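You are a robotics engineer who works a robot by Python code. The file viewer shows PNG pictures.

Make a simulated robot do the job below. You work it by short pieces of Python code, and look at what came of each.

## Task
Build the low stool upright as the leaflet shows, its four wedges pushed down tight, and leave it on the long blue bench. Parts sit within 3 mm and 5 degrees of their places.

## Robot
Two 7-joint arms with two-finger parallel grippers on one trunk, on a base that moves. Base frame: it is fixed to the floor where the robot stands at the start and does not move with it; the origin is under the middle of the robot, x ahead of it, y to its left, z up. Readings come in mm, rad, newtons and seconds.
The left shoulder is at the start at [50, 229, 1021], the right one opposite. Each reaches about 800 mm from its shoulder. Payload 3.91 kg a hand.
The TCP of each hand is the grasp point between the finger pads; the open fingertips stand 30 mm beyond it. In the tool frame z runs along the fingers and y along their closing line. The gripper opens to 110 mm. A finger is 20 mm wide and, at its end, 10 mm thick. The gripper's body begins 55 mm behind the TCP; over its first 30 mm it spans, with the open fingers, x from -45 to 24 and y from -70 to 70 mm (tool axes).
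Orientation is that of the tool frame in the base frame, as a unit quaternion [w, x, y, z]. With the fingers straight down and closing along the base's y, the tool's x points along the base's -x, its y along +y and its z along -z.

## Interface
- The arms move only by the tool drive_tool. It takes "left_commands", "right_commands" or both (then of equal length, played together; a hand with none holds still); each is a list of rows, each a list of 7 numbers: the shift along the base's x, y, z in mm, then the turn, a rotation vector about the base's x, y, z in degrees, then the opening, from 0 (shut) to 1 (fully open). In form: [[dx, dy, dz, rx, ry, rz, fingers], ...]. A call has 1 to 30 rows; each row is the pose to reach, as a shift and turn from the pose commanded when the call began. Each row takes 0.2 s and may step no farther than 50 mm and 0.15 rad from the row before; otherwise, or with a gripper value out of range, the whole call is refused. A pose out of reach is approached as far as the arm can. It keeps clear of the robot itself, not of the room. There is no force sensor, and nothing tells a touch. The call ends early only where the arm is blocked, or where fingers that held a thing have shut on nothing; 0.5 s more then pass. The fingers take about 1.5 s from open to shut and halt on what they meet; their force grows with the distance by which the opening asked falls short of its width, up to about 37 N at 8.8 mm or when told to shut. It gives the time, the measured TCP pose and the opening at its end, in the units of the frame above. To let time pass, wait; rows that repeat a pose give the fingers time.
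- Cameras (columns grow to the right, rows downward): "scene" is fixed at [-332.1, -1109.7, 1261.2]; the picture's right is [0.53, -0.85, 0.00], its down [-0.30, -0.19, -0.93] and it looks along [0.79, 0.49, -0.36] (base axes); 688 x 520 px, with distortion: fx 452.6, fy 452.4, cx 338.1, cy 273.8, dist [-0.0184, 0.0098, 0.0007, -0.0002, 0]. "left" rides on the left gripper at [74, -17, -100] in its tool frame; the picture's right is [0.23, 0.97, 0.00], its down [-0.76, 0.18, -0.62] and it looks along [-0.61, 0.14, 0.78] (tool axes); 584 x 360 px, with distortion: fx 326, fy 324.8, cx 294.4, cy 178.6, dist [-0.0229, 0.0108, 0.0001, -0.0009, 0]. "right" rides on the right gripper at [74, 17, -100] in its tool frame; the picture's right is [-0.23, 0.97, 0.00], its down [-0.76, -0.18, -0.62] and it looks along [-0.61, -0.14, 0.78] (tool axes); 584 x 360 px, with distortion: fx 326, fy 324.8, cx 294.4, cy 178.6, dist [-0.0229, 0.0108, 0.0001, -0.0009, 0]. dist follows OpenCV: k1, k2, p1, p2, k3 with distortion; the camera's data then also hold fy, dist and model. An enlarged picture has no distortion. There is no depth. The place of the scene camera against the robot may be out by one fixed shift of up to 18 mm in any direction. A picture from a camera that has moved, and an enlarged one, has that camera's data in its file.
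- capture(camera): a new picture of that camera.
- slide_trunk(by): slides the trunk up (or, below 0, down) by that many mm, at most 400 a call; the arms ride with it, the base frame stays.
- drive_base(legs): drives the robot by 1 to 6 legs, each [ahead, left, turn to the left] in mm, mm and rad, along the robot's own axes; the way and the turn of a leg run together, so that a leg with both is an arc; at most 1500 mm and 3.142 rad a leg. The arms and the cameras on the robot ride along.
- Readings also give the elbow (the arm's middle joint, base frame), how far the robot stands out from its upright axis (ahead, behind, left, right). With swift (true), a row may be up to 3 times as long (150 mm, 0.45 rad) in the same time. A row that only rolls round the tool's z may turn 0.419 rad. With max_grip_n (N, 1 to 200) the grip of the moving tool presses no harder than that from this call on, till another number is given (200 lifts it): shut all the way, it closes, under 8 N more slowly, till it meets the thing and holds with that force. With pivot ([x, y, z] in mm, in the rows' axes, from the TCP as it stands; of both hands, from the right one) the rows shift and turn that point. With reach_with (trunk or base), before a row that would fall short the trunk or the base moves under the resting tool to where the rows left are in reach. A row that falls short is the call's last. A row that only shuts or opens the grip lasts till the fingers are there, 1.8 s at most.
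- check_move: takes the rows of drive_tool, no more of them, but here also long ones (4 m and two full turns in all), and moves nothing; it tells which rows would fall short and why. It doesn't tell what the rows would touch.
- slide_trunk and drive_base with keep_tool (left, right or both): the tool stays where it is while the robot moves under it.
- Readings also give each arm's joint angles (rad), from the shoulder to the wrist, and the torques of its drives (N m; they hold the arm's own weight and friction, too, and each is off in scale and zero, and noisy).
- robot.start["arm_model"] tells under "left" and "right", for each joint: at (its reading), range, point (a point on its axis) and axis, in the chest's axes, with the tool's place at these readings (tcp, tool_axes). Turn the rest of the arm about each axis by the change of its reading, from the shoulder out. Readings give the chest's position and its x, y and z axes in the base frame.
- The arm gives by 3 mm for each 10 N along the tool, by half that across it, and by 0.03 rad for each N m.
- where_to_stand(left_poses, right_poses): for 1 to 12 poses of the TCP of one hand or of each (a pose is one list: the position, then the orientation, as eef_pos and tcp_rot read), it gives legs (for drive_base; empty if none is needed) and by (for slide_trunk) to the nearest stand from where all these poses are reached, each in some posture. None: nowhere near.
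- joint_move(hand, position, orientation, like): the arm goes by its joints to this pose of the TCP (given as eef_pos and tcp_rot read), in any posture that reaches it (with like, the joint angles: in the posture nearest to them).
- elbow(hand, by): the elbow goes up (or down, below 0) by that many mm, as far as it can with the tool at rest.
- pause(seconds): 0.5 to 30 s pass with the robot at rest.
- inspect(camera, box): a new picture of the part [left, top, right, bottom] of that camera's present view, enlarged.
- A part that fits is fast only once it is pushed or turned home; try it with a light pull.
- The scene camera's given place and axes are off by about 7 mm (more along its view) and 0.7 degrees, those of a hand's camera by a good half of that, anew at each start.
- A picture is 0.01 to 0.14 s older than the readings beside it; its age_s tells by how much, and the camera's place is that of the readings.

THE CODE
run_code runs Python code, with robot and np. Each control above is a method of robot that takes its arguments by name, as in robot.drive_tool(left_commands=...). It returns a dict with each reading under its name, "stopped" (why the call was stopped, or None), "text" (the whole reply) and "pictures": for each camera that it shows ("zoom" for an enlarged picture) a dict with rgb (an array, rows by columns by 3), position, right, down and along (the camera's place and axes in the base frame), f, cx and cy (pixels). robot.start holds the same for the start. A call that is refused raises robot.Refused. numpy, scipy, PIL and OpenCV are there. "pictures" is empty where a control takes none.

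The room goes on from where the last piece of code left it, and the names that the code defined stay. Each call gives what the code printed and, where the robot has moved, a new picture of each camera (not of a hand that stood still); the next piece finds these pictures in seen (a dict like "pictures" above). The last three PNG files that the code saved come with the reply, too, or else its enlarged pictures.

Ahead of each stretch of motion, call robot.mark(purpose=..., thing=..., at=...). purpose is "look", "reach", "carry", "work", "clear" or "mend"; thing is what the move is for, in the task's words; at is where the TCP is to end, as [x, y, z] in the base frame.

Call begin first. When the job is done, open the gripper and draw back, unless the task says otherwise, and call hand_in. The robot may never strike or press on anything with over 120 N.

Request:
begin()

```text
The code runs in /workdir/runs/start0.
time: 0.0
left_eef_pos: [368.0, 408.2, 952.9]
left_tcp_rot: [0.0, 0.0, 1.0, 0.001]
left_grip_width: 109.8
left_joint angles: [-0.176, 1.923, 0.34, 1.911, 1.948, -1.593, 0.436]
left_joint torques: [5.73, 12.7, 4.67, -1.57, 0.0, -0.08, 0.07]
left_elbow: [86.8, 519.0, 1127.8]
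right_eef_pos: [414.9, 33.5, 1043.1]
right_tcp_rot: [0.0, -0.001, 1.0, 0.0]
right_grip_width: 109.9
right_joint angles: [1.97, 0.106, -1.401, 1.375, -1.21, 1.841, -1.789]
right_joint torques: [18.44, 1.1, 4.51, -1.69, 0.0, 0.16, 0.08]
right_elbow: [334.0, -238.8, 1145.3]
trunk travel left (down, up): [-241.0, 262.0]
robot x, y, heading: [-1.9, 0.6, 0.0]
stands out: [460.0, 295.0, 587.0, 304.0]
chest position: [-0.9, 0.3, 1020.2]
chest axes: [[1.0, 0.0, 0.0], [0.0, 1.0, 0.0], [0.0, 0.0, 1.0]]
at 0 s; pictures: scene, right, left
```

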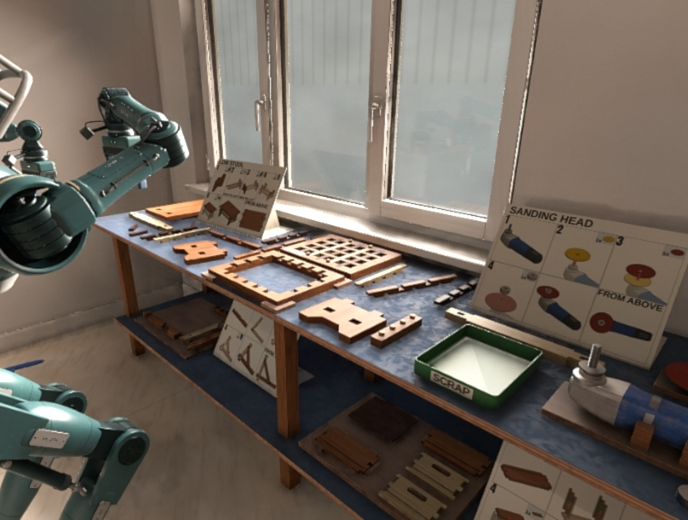

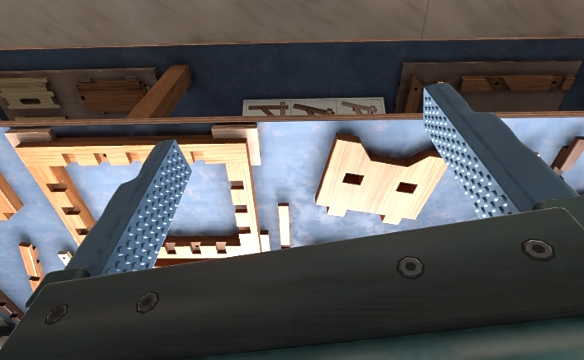

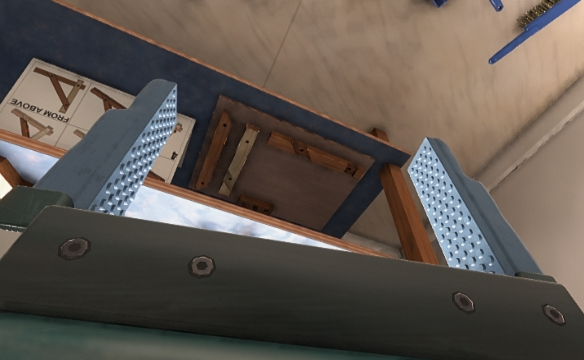

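```python
from PIL import Image
import cv2
def save(p,name):
    Image.fromarray(np.asarray(p['rgb']).astype(np.uint8)).save(name)
print(robot.start.keys())
for k,v in robot.start['pictures'].items():
    print(k,{a:b for a,b in v.items() if a!='rgb'})
r=robot.inspect(camera='scene',box=[190,150,300,245]); z=r['pictures']['zoom']; print(z['rgb'].shape,{a:b for a,b in z.items() if a!='rgb'}); save(z,'a.png')
r=robot.inspect(camera='scene',box=[100,180,290,300]); save(r['pictures']['zoom'],'b.png')
r=robot.inspect(camera='scene',box=[260,220,490,360]); save(r['pictures']['zoom'],'c.png')
print(r['text'])
```

```text
dict_keys(['stopped', 'text', 'time', 'left_eef_pos', 'left_tcp_rot', 'left_grip_width', 'left_joint angles', 'left_joint torques', 'left_elbow', 'right_eef_pos', 'right_tcp_rot', 'right_grip_width', 'right_joint angles', 'right_joint torques', 'right_elbow', 'trunk travel left (down, up)', 'robot x, y, heading', 'stands out', 'chest position', 'chest axes', 'pictures', 'arm_model'])
scene {'position': array([ -332.1, -1109.7,  1261.2]), 'right': array([ 0.5261, -0.8504,  0.    ]), 'down': array([-0.3023, -0.187 , -0.9347]), 'along': array([ 0.7948,  0.4918, -0.3555]), 'f': 452.6, 'cx': 338.1, 'cy': 273.8, 'fy': 452.4, 'dist': array([-0.0184,  0.0098,  0.0007, -0.0002,  0.    ]), 'model': 'radial', 'age_s': 0.025}
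right {'position': array([ 340.7,   51.8, 1141.9]), 'right': array([ 0.2271,  0.9739, -0.0014]), 'down': array([ 0.7617, -0.1768,  0.6232]), 'along': array([ 0.6066, -0.1426, -0.782 ]), 'f': 326.0, 'cx': 294.4, 'cy': 178.6, 'fy': 324.8, 'dist': array([-0.0229,  0.0108,  0.0001, -0.0009,  0.    ]), 'model': 'radial', 'age_s': 0.021}
left {'position': array([ 293.5,  391.9, 1052.8]), 'right': array([-2.274e-01,  9.738e-01, -6.000e-04]), 'down': array([0.7605, 0.1781, 0.6244]), 'along': array([ 0.6082,  0.1415, -0.7811]), 'f': 326.0, 'cx': 294.4, 'cy': 178.6, 'fy': 324.8, 'dist': array([-0.0229,  0.0108,  0.0001, -0.0009,  0.    ]), 'model': 'radial', 'age_s': 0.038}
(516, 688, 3) {'position': array([ -332.1, -1109.7,  1261.2]), 'right': array([ 0.5261, -0.8504,  0.    ]), 'down': array([-0.3023, -0.187 , -0.9347]), 'along': array([ 0.7948,  0.4918, -0.3555]), 'f': 2445.2, 'cx': 848.4, 'cy': 671.6, 'age_s': 0.025}
2.99 times; it has an f, cx and cy of its own
at 0 s; pictures: a.png, b.png, c.png
```

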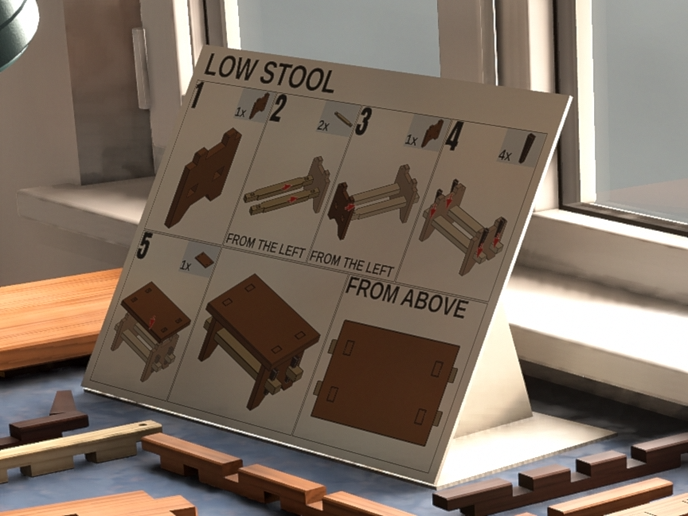

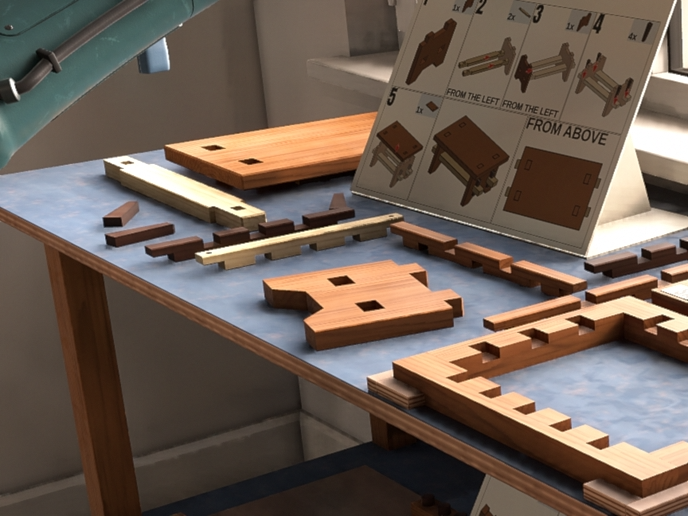

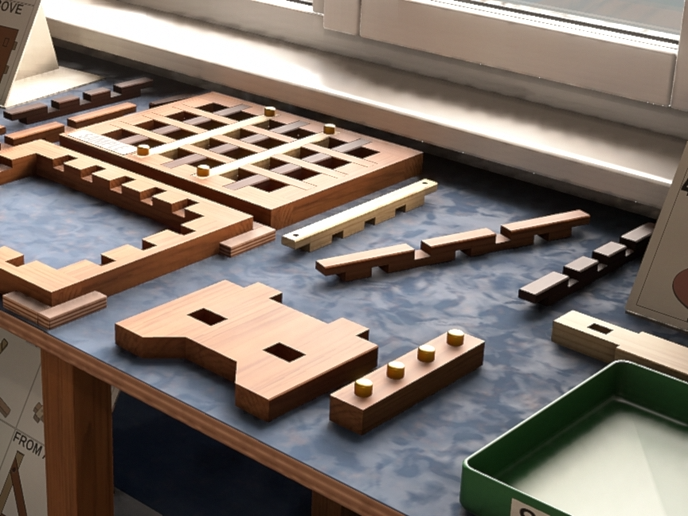

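```python
def zoom(cam,box,name=None,up=1):
    r=robot.inspect(camera=cam,box=[int(b) for b in box]); z=r['pictures']['zoom']
    if name:
        im=Image.fromarray(np.asarray(z['rgb']).astype(np.uint8))
        if up!=1: im=im.resize((int(im.width*up),int(im.height*up)),Image.LANCZOS)
        im.save(name)
    return z
z=zoom('scene',[205,165,255,205],'a.png',1.5)
z=zoom('scene',[235,165,285,205],'b.png',1.5)
z=zoom('scene',[198,192,268,240],'c.png',1.5)
```

```text
at 0 s; pictures: a.png, b.png, c.png
```

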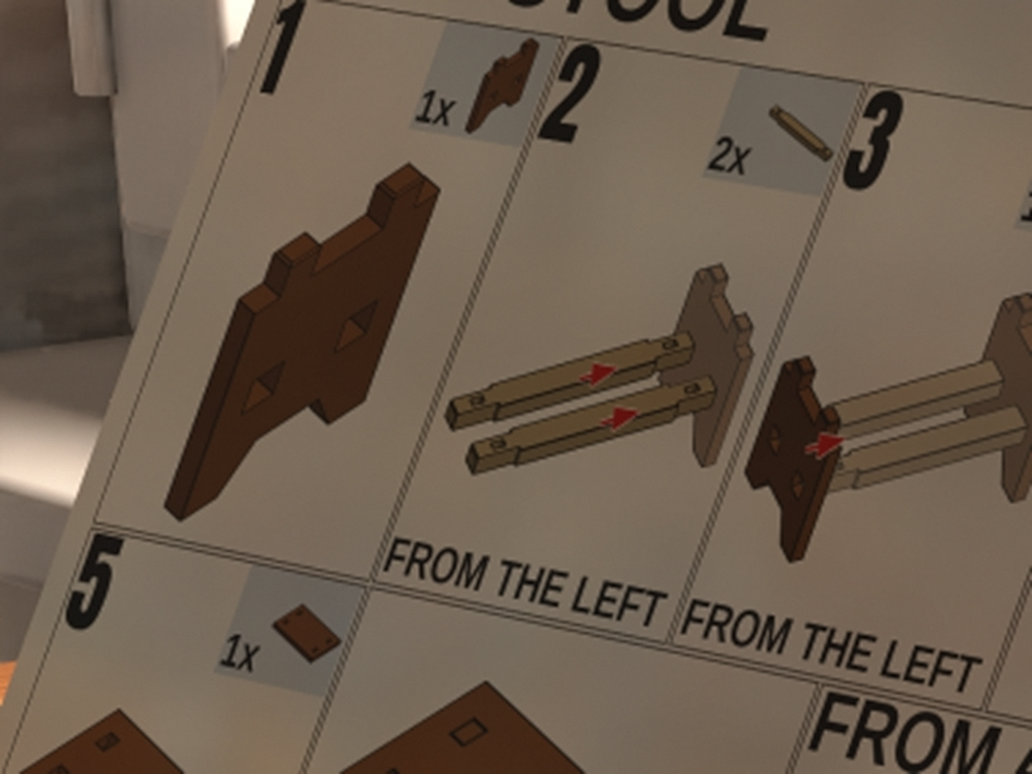

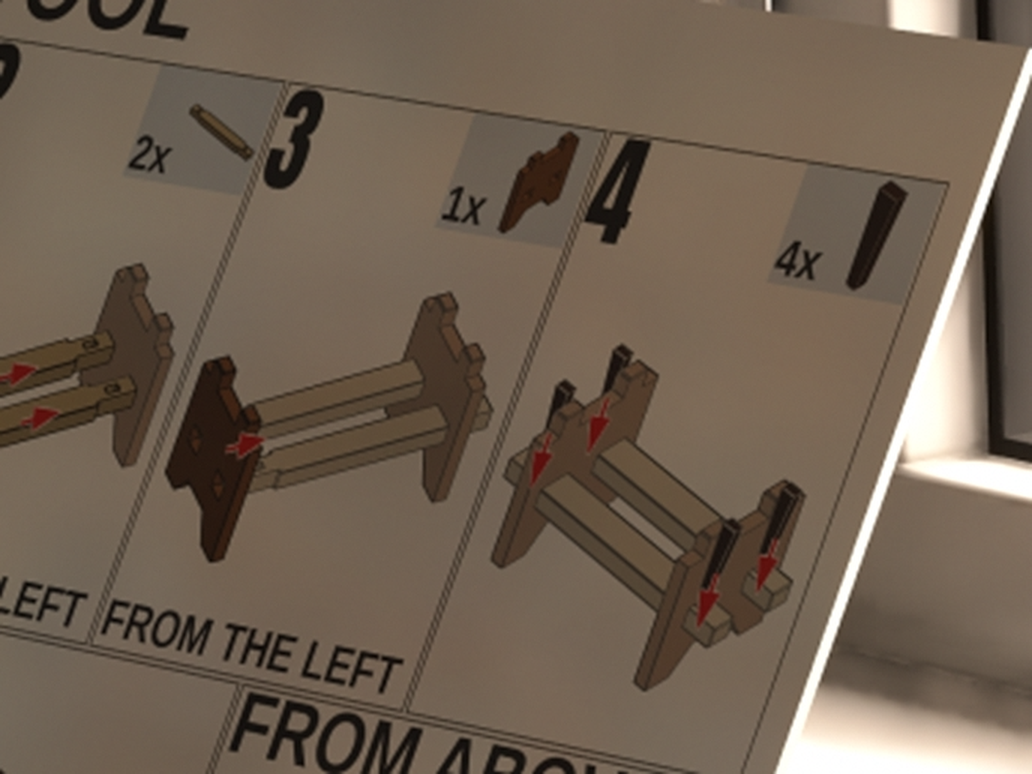

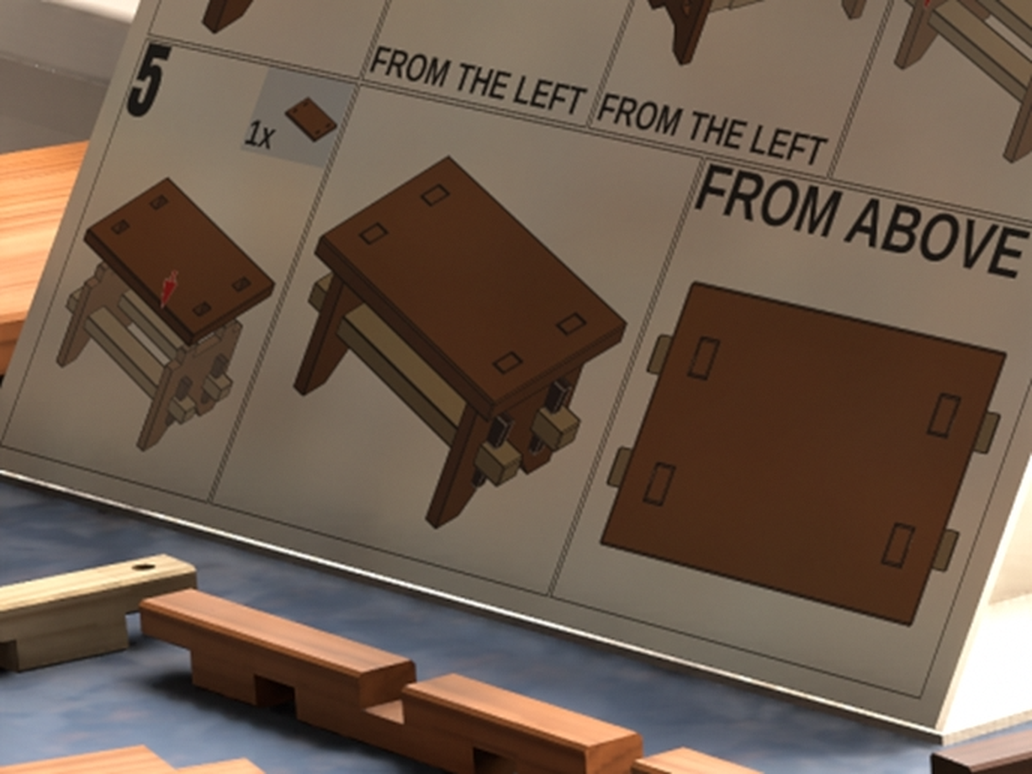

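```python
z1=zoom('scene',[110,195,210,255],'a.png',1.5)
z2=zoom('scene',[400,270,600,400],'b.png',1.5)
z3=zoom('scene',[220,215,340,285],'c.png',1.5)
```

```text
at 0 s; pictures: a.png, b.png, c.png
```

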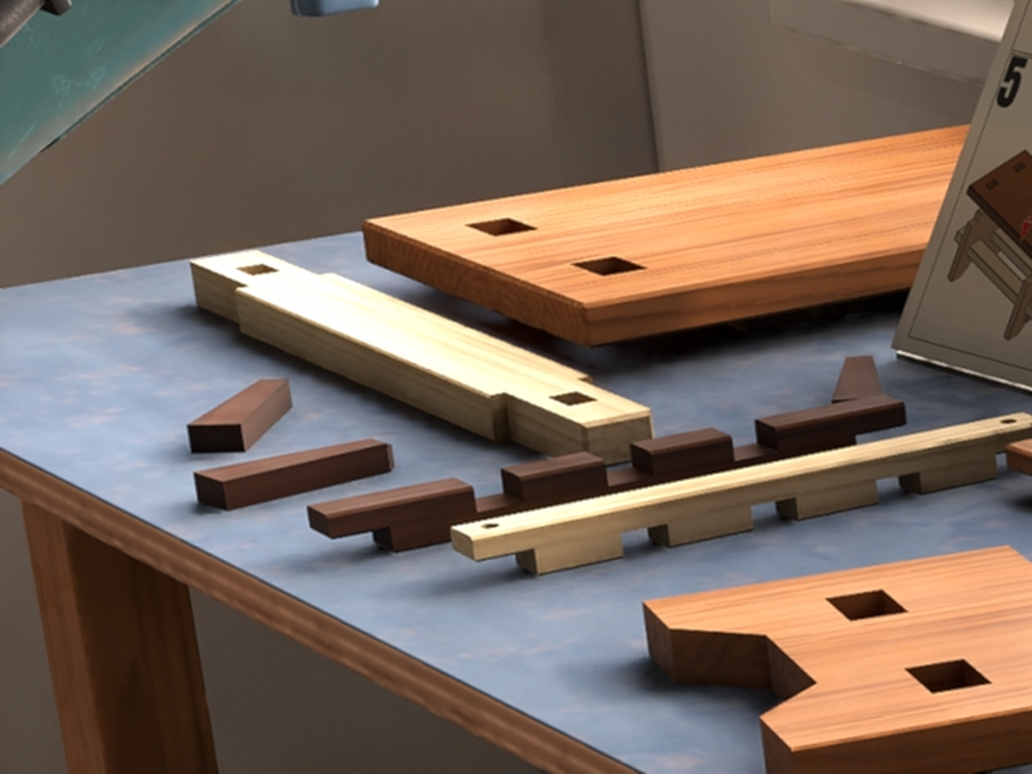

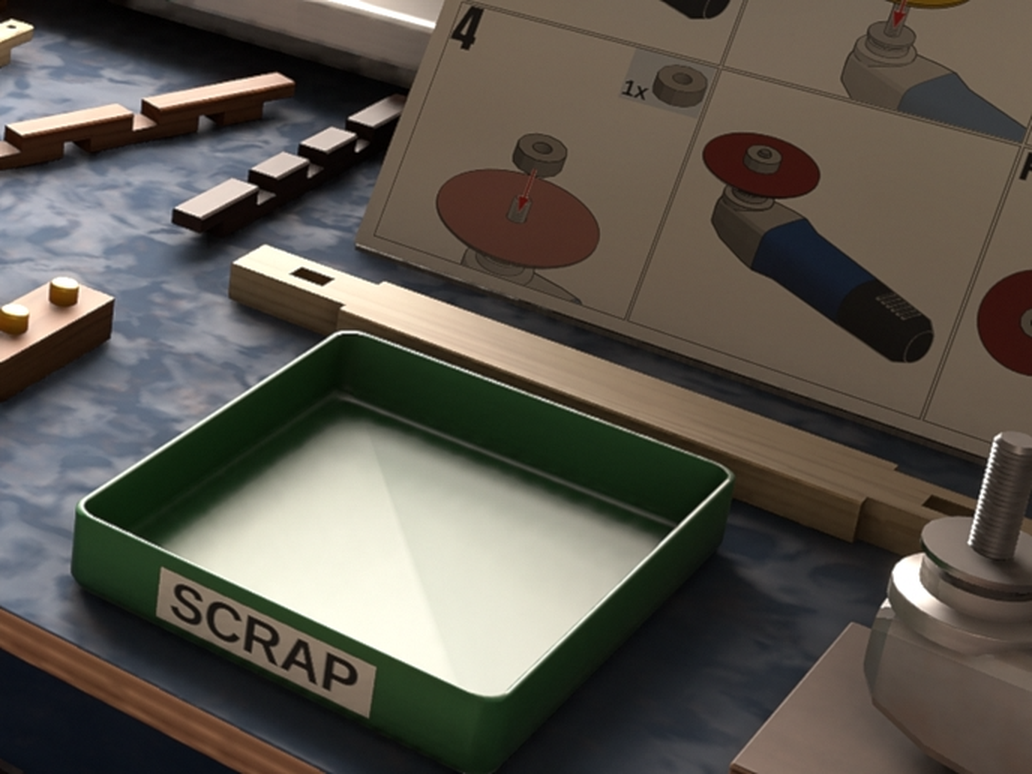

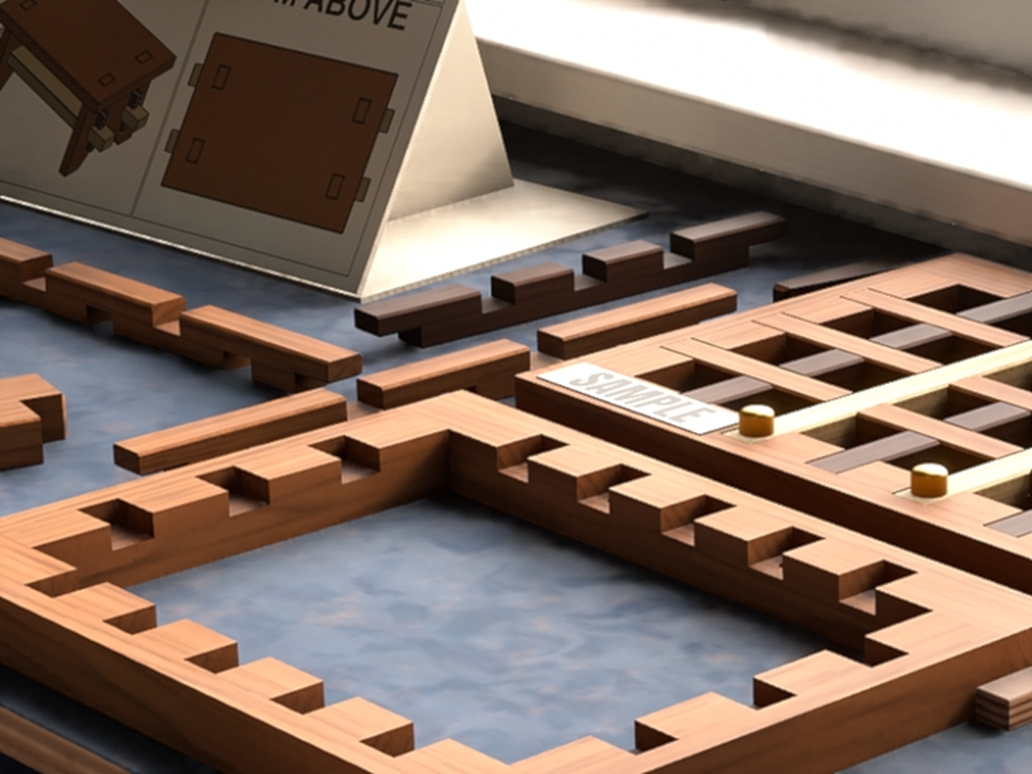

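```python
z4=zoom('right',[230,100,470,260],'a.png',1.5)
z5=zoom('right',[0,100,260,320],'b.png',1.5)
z6=zoom('right',[440,90,584,220],'c.png',1.5)
print(robot.start['arm_model'])
```

```text
{'left': {'at': [-0.17558, 1.92318, 0.34086, 1.91148, 1.94796, -1.59296, 0.43686], 'range': [[-1.15192, 2.96706], [-0.40143, 2.56563], [-2.56563, 2.56563], [0.03491, 2.51327], [-2.86234, 2.86234], [-2.00713, 2.00713], [-3.00197, 3.00197]], 'point': [[50.0, 164.6, 0.0], [50.0, 229.0, 0.0], [55.6, 316.3, 31.6], [88.4, 517.6, 108.2], [183.0, 494.0, 117.7], [367.9, 407.9, 122.3], [367.9, 407.9, 67.3]], 'axis': [[0.0, -1.0, 0.0], [0.9846, 0.0, -0.1748], [-0.0603, -0.9386, -0.3398], [0.1746, 0.3253, -0.9294], [-0.9061, 0.4224, -0.0224], [-0.4225, -0.9064, -0.0003], [-0.0003, -0.0002, 1.0]], 'slides': [False, False, False, False, False, False, False], 'tcp': [368.0, 407.9, -67.7], 'tool_axes': [[-1.0, -0.0007, -0.0003], [-0.0007, 1.0, 0.0002], [0.0003, 0.0002, -1.0]]}, 'right': {'at': [1.96995, 0.10664, -1.40132, 1.37514, -1.20899, 1.84167, -1.78914], 'range': [[-1.15192, 2.96706], [-0.40143, 2.56563], [-2.56563, 2.56563], [0.03491, 2.51327], [-2.86234, 2.86234], [-2.00713, 2.00713], [-3.00197, 3.00197]], 'point': [[50.0, -164.6, 0.0], [50.0, -229.0, 0.0], [135.2, -238.9, 35.9], [334.6, -242.4, 123.7], [372.5, -158.0, 156.2], [415.1, 33.9, 210.8], [415.1, 33.9, 155.8]], 'axis': [[0.0, -1.0, 0.0], [0.3886, 0.0, -0.9214], [0.9161, -0.1065, 0.3864], [-0.3996, -0.1677, 0.9012], [0.2087, 0.9407, 0.2676], [-0.9763, 0.2165, 0.0002], [-0.0002, 0.0001, -1.0]], 'slides': [False, False, False, False, False, False, False], 'tcp': [415.1, 33.9, 20.8], 'tool_axes': [[-1.0, -0.0001, 0.0002], [-0.0001, 1.0, 0.0001], [-0.0002, 0.0001, -1.0]]}}
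at 0 s; pictures: a.png, b.png, c.png
```

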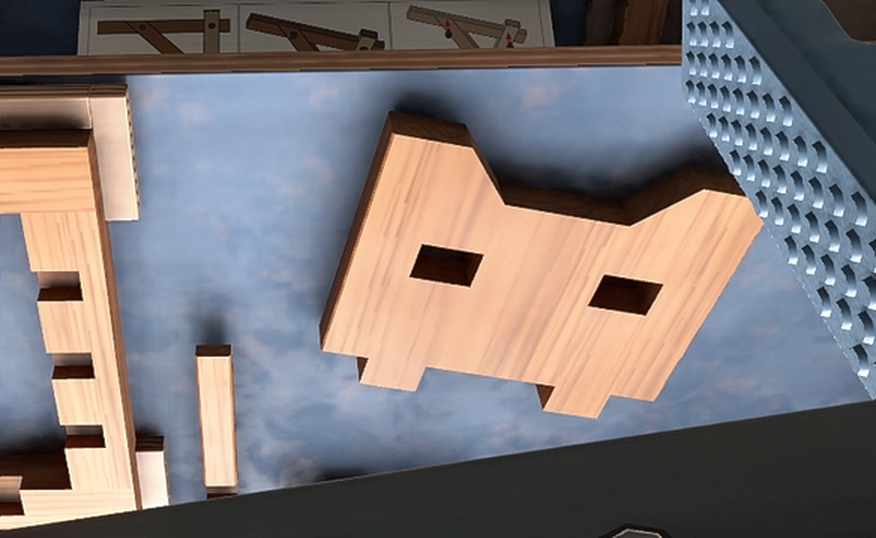

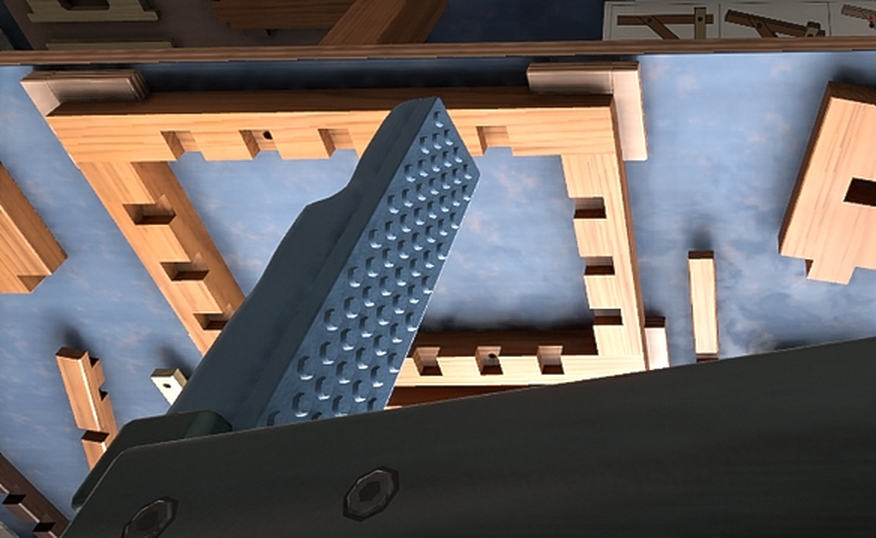

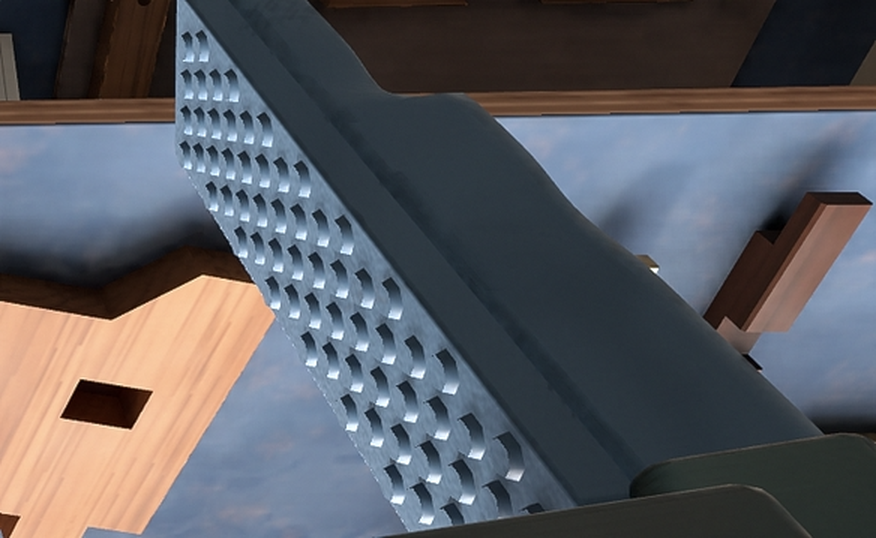

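```python
def camR(p):
    R=np.array([p['right'],p['down'],p['along']],float)
    U,_,Vt=np.linalg.svd(R); return U@Vt
def ray(p,u,v):
    fy=p.get('fy',p['f'])
    if p.get('dist') is not None:
        K=np.array([[p['f'],0,p['cx']],[0,fy,p['cy']],[0,0,1]])
        x,y=cv2.undistortPoints(np.array([[[u,v]]],float),K,np.array(p['dist'],float))[0,0]
    else: x,y=(u-p['cx'])/p['f'],(v-p['cy'])/fy
    d=camR(p).T@np.array([x,y,1.]); return np.array(p['position'],float),d/np.linalg.norm(d)
def proj(p,P):
    P=np.atleast_2d(np.array(P,float)); c=(P-np.array(p['position']))@camR(p).T
    K=np.array([[p['f'],0,p['cx']],[0,p.get('fy',p['f']),p['cy']],[0,0,1]])
    d=np.array(p['dist'],float) if p.get('dist') is not None else np.zeros(5)
    return cv2.projectPoints(c,np.zeros(3),np.zeros(3),K,d)[0][:,0,:]
def onz(p,u,v,z):
    o,d=ray(p,u,v); return o+d*(z-o[2])/d[2]
def tri(obs):
    A=np.zeros((3,3));b=np.zeros(3);rs=[]
    for p,u,v in obs:
        o,d=ray(p,u,v);M=np.eye(3)-np.outer(d,d);A+=M;b+=M@o;rs.append((o,M))
    X=np.linalg.solve(A,b); return X,[round(float(np.linalg.norm(M@(X-o))),1) for o,M in rs]
np.set_printoptions(precision=1,suppress=True,linewidth=150)
zs=zoom('scene',[165,228,235,272],'a.png',1.5)
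print(zs['rgb'].shape, z4['rgb'].shape)
```

```text
(516, 688, 3) (359, 584, 3)
at 0 s; pictures: a.png
```

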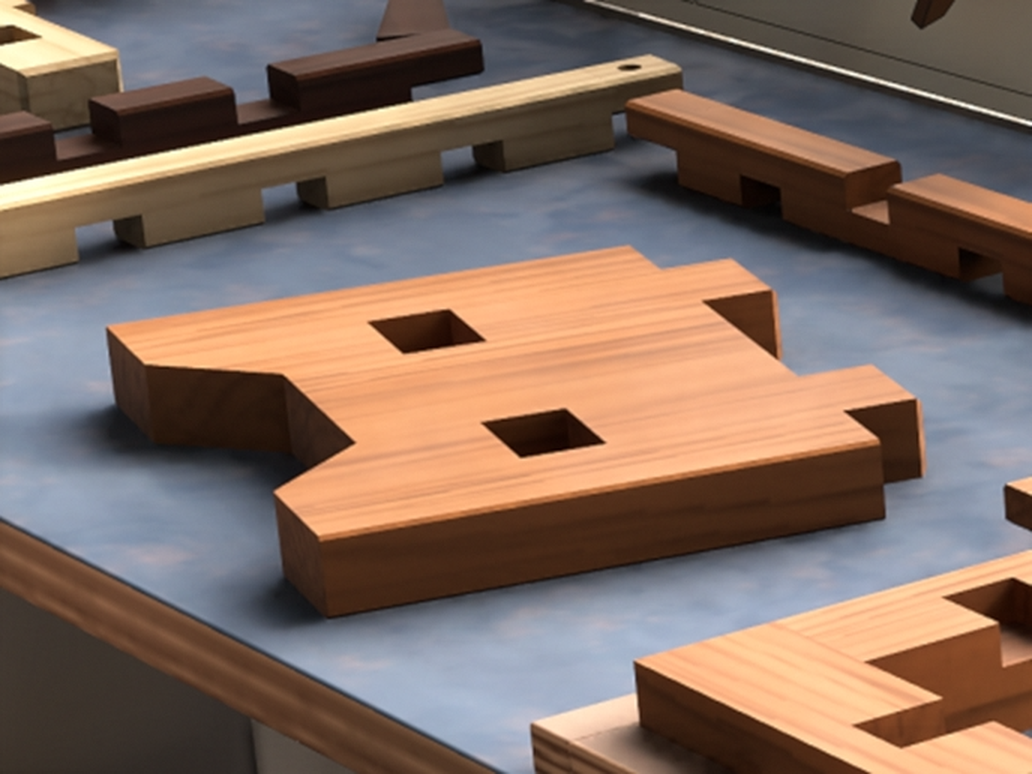

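```python
def S(u,v,s=1.5): return ((u+.5)/s-.5,(v+.5)/s-.5)
prs=[((320,540),(391,133)),((275,490),(473,147)),((355,443),(505,205)),((284,375),(628,225)),((146,365),(706,189)),((878,440),(323,350)),((629,246),(655,401)),
((483,422),(484,254)),((567,408),(470,287)),((606,443),(409,277)),((521,458),(423,244)),((369,322),(663,284)),((450,309),(645,315)),((486,341),(588,306)),((404,354),(604,275))]
for a,b in prs:
    print(tri([(zs,*S(*a)),(z4,*S(*b))]))
```

```text
(array([585.9,  49.6, 772.5]), [10.4, 10.4])
(array([599.4,  80.5, 774.5]), [11.1, 11.1])
(array([631.6,  90.9, 774.3]), [11.2, 11.2])
(array([653.1, 140.4, 776.3]), [11.8, 11.8])
(array([638.9, 171.3, 778.4]), [11.2, 11.2])
(array([705.7,  -0.5, 767.2]), [13.1, 13.1])
(array([772.8, 153.3, 772.6]), [14.0, 14.0])
(array([658.9,  79.7, 772.5]), [12.4, 12.4])
(array([677.5,  71.9, 771.7]), [12.6, 12.6])
(array([665.6,  46. , 771. ]), [12.3, 12.3])
(array([647.7,  54.5, 771.4]), [12.0, 12.0])
(array([691.4, 155.3, 775.9]), [12.6, 12.6])
(array([709.9, 147.8, 774.9]), [13.0, 13.0])
(array([699. , 122.9, 774. ]), [12.7, 12.7])
(array([680.4, 130.2, 775.1]), [12.2, 12.2])
at 0 s; pictures: none, as the robot has not moved
```

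```python
def rect(ps,x0,x1,y0,y1,z,s=1.0,grid=100,lab=True):
    # map: up=+x, left=+y
    W=int((y1-y0)*s);H=int((x1-x0)*s)
    ys=y1-(np.arange(W)+.5)/s; xs=x1-(np.arange(H)+.5)/s
    Y,X=np.meshgrid(ys,xs); P=np.stack([X.ravel(),Y.ravel(),np.full(X.size,z)],1)
    out=np.zeros((H,W,3),np.uint8)
    for p in ps:
        c=(P-np.array(p['position']))@camR(p).T
        x=c[:,0]/c[:,2];y=c[:,1]/c[:,2]
        if p.get('dist') is not None:
            k1,k2,p1,p2,k3=p['dist'];r2=x*x+y*y;g=1+k1*r2+k2*r2*r2
            x,y=x*g+2*p1*x*y+p2*(r2+2*x*x),y*g+p1*(r2+2*y*y)+2*p2*x*y
        u=(x*p['f']+p['cx']).reshape(H,W).astype(np.float32);v=(y*p.get('fy',p['f'])+p['cy']).reshape(H,W).astype(np.float32)
        im=np.asarray(p['rgb']).astype(np.uint8)
        m=(u>=0)&(v>=0)&(u<=im.shape[1]-1)&(v<=im.shape[0]-1)&(c[:,2].reshape(H,W)>0)
        w=cv2.remap(im,u,v,cv2.INTER_CUBIC); out[m]=w[m]
    if grid:
        for gx in range(int(np.ceil(x0/grid))*grid,int(x1)+1,grid):
            for gy in range(int(np.ceil(y0/grid))*grid,int(y1)+1,grid):
                cv2.drawMarker(out,(int((y1-gy)*s),int((x1-gx)*s)),(0,255,0),cv2.MARKER_CROSS,5,1)
            if lab: cv2.putText(out,str(gx),(2,int((x1-gx)*s)+4),0,0.4,(255,255,0),1)
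        for gy in range(int(np.ceil(y0/grid))*grid,int(y1)+1,grid):
            if lab: cv2.putText(out,str(gy),(int((y1-gy)*s)-12,H-4),0,0.4,(255,255,0),1)
    return out
tiles0=[]
for u in range(80,640,100):
    for v in range(140,440,75):
        tiles0.append(zoom('scene',[u,v,min(u+114,688),v+86]))
Image.fromarray(rect(tiles0,450,1300,-250,950,765,1.1)).save('a.png')
Image.fromarray(rect(tiles0,450,1300,-1200,0,765,1.1)).save('b.png')
zg=zoom('scene',[70,75,210,200],'c.png',1.5)
```

```text
at 0 s; pictures: a.png, b.png, c.png
```

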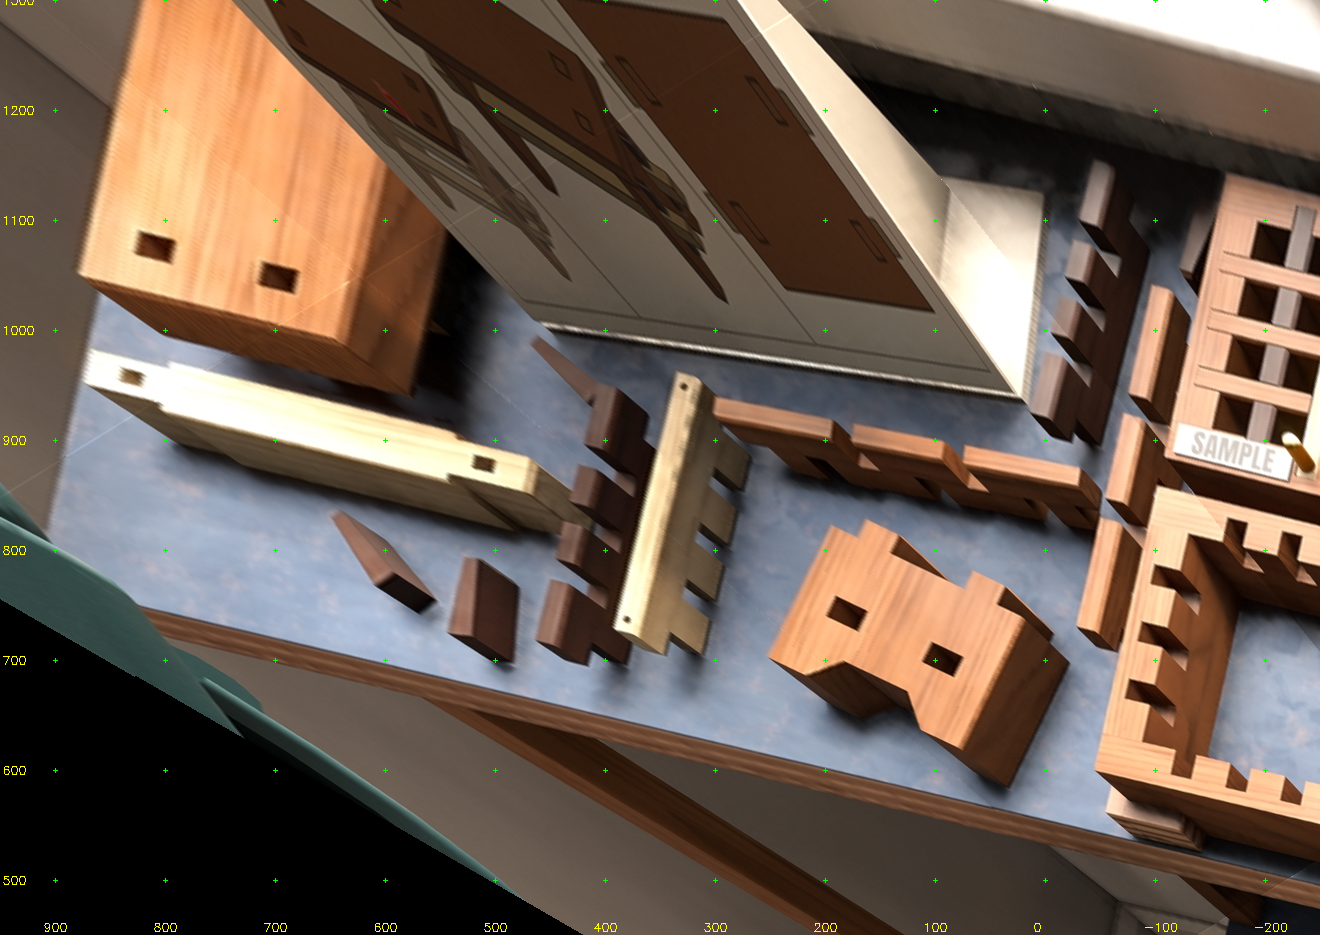

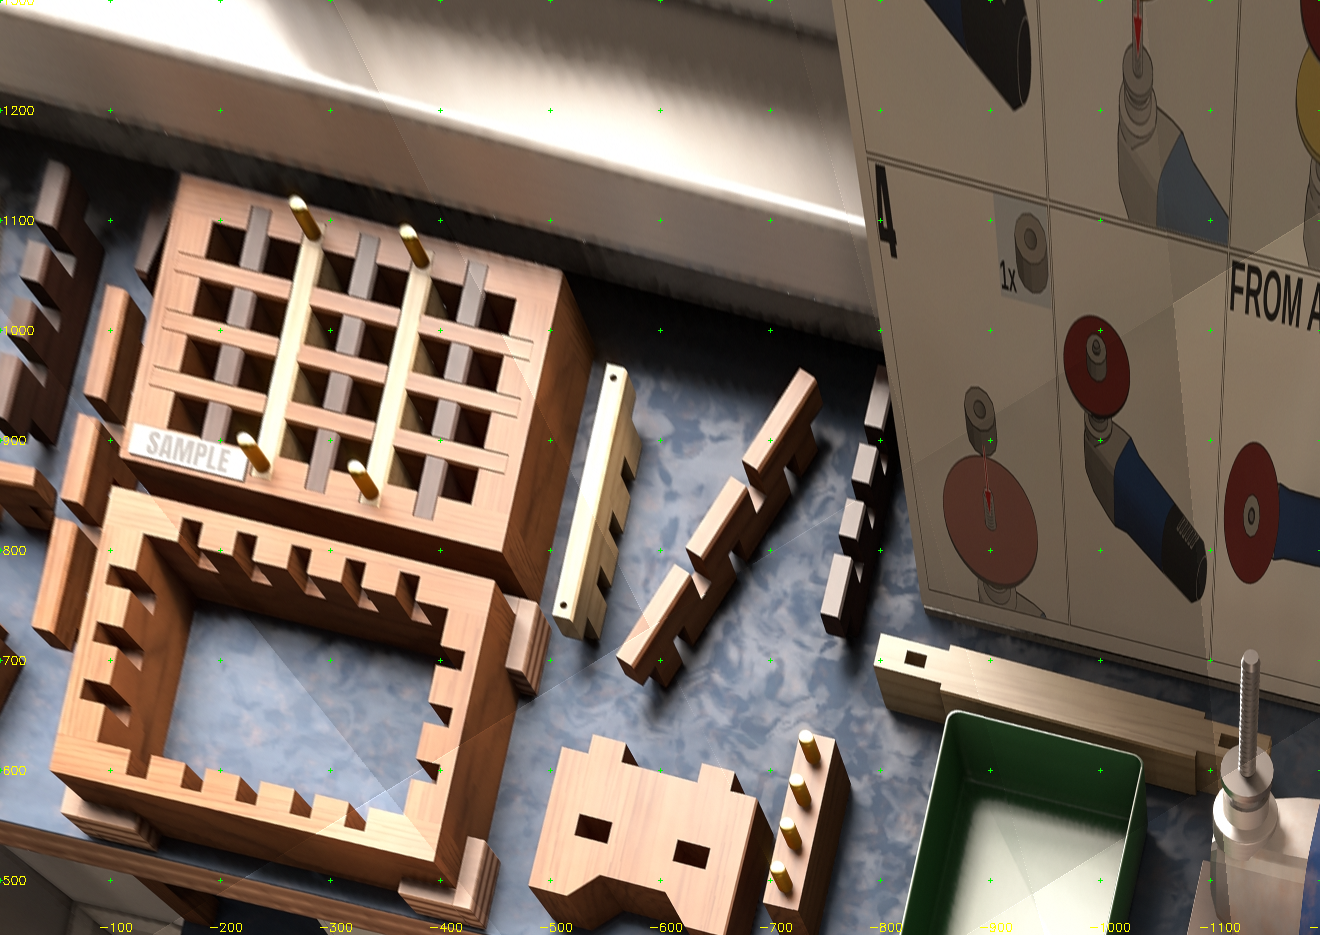

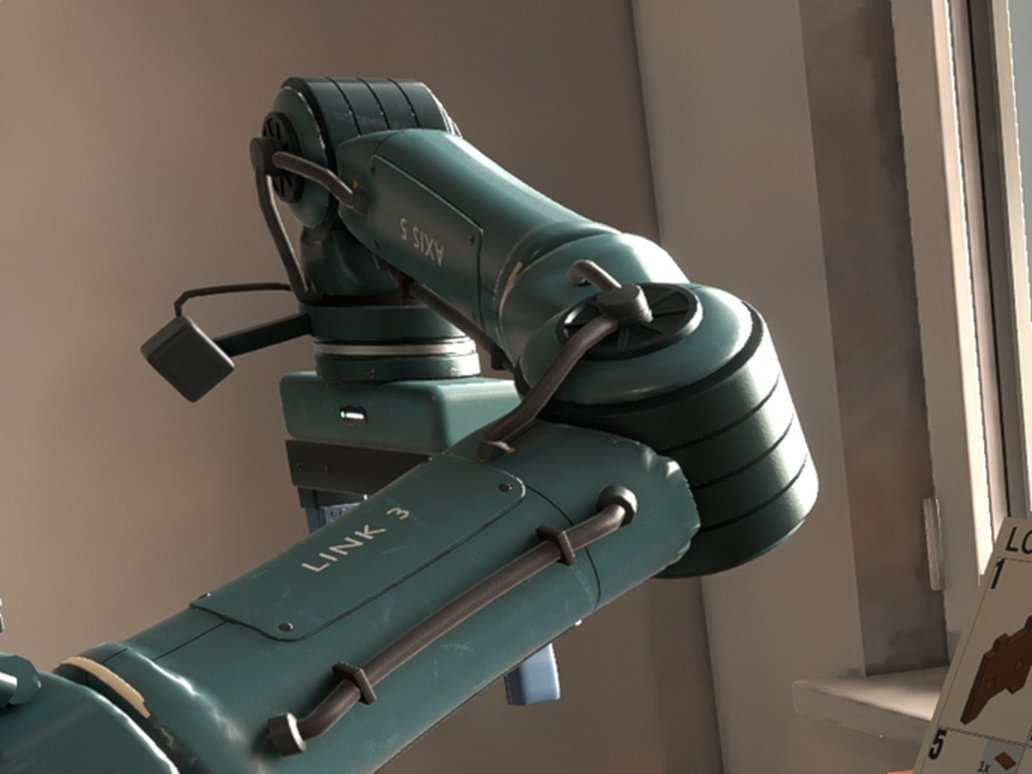

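```python
zA=zoom('scene',[195,240,360,320],'a.png',2)
zB=zoom('scene',[125,165,165,195],'b.png',1)
zC=zoom('scene',[130,290,240,370],'c.png',1.5)
```

```text
at 0 s; pictures: a.png, b.png, c.png
```

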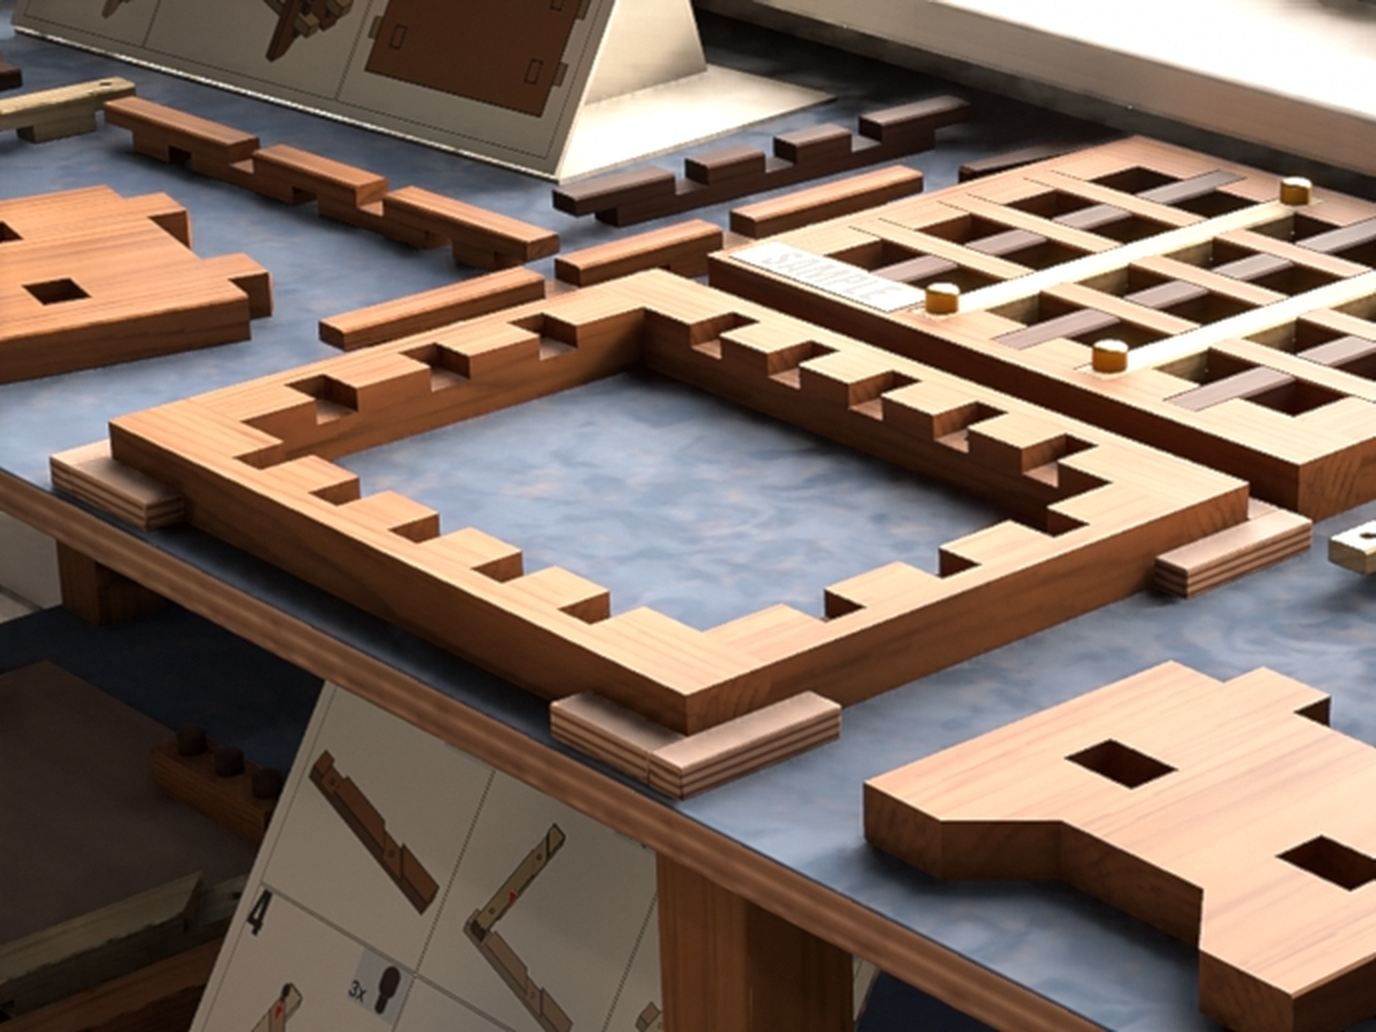

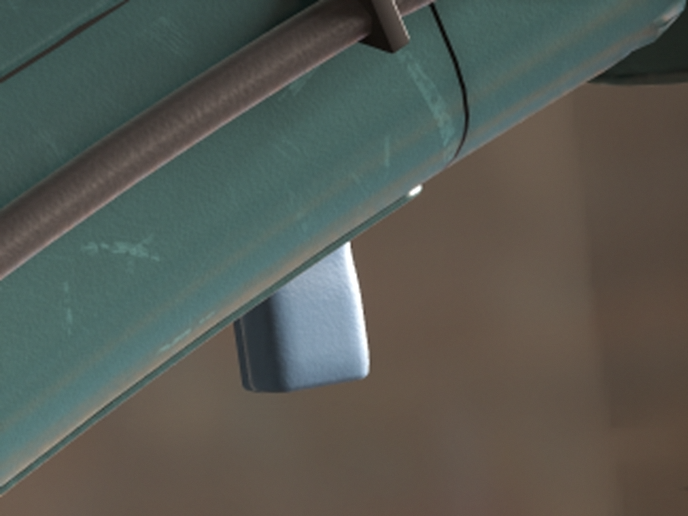

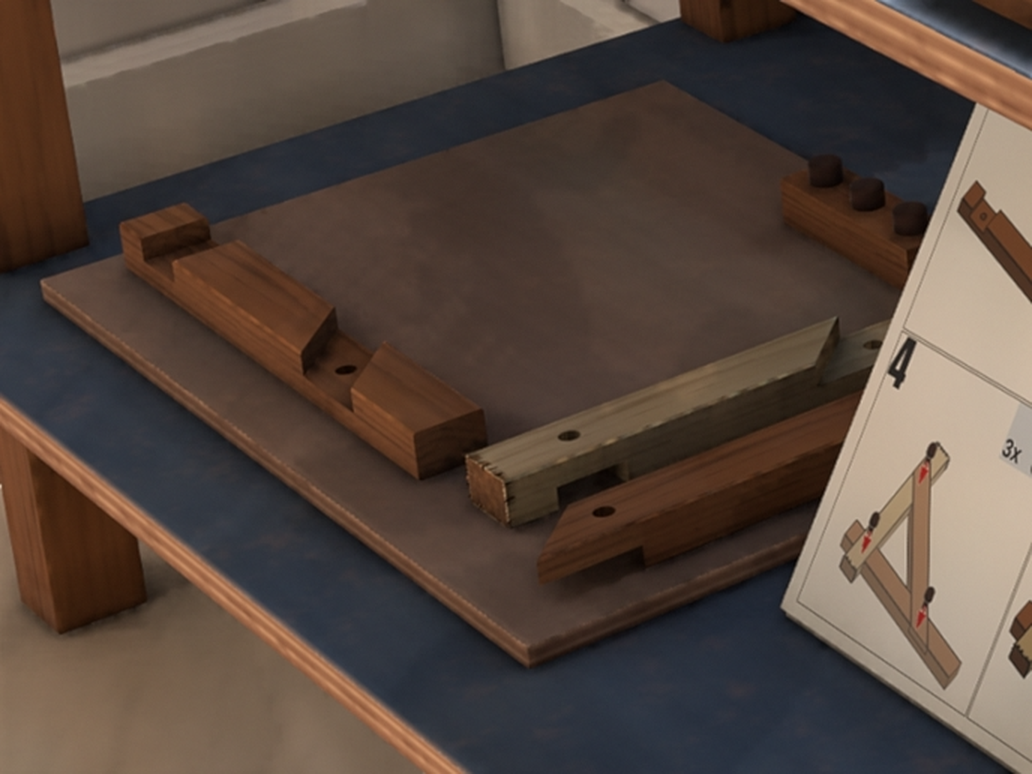

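```python
zD=zoom('left',[170,85,410,235],'a.png',2)
zE=zoom('right',[390,40,584,130],'b.png',2)
zF=zoom('scene',[140,195,215,235],'c.png',1.5)
im=np.asarray(zF['rgb']).astype(float)/255
Image.fromarray((im**0.45*255).astype(np.uint8)).resize((1376,1032),Image.LANCZOS).save('c.png')
```

```text
at 0 s; pictures: a.png, b.png, c.png
```

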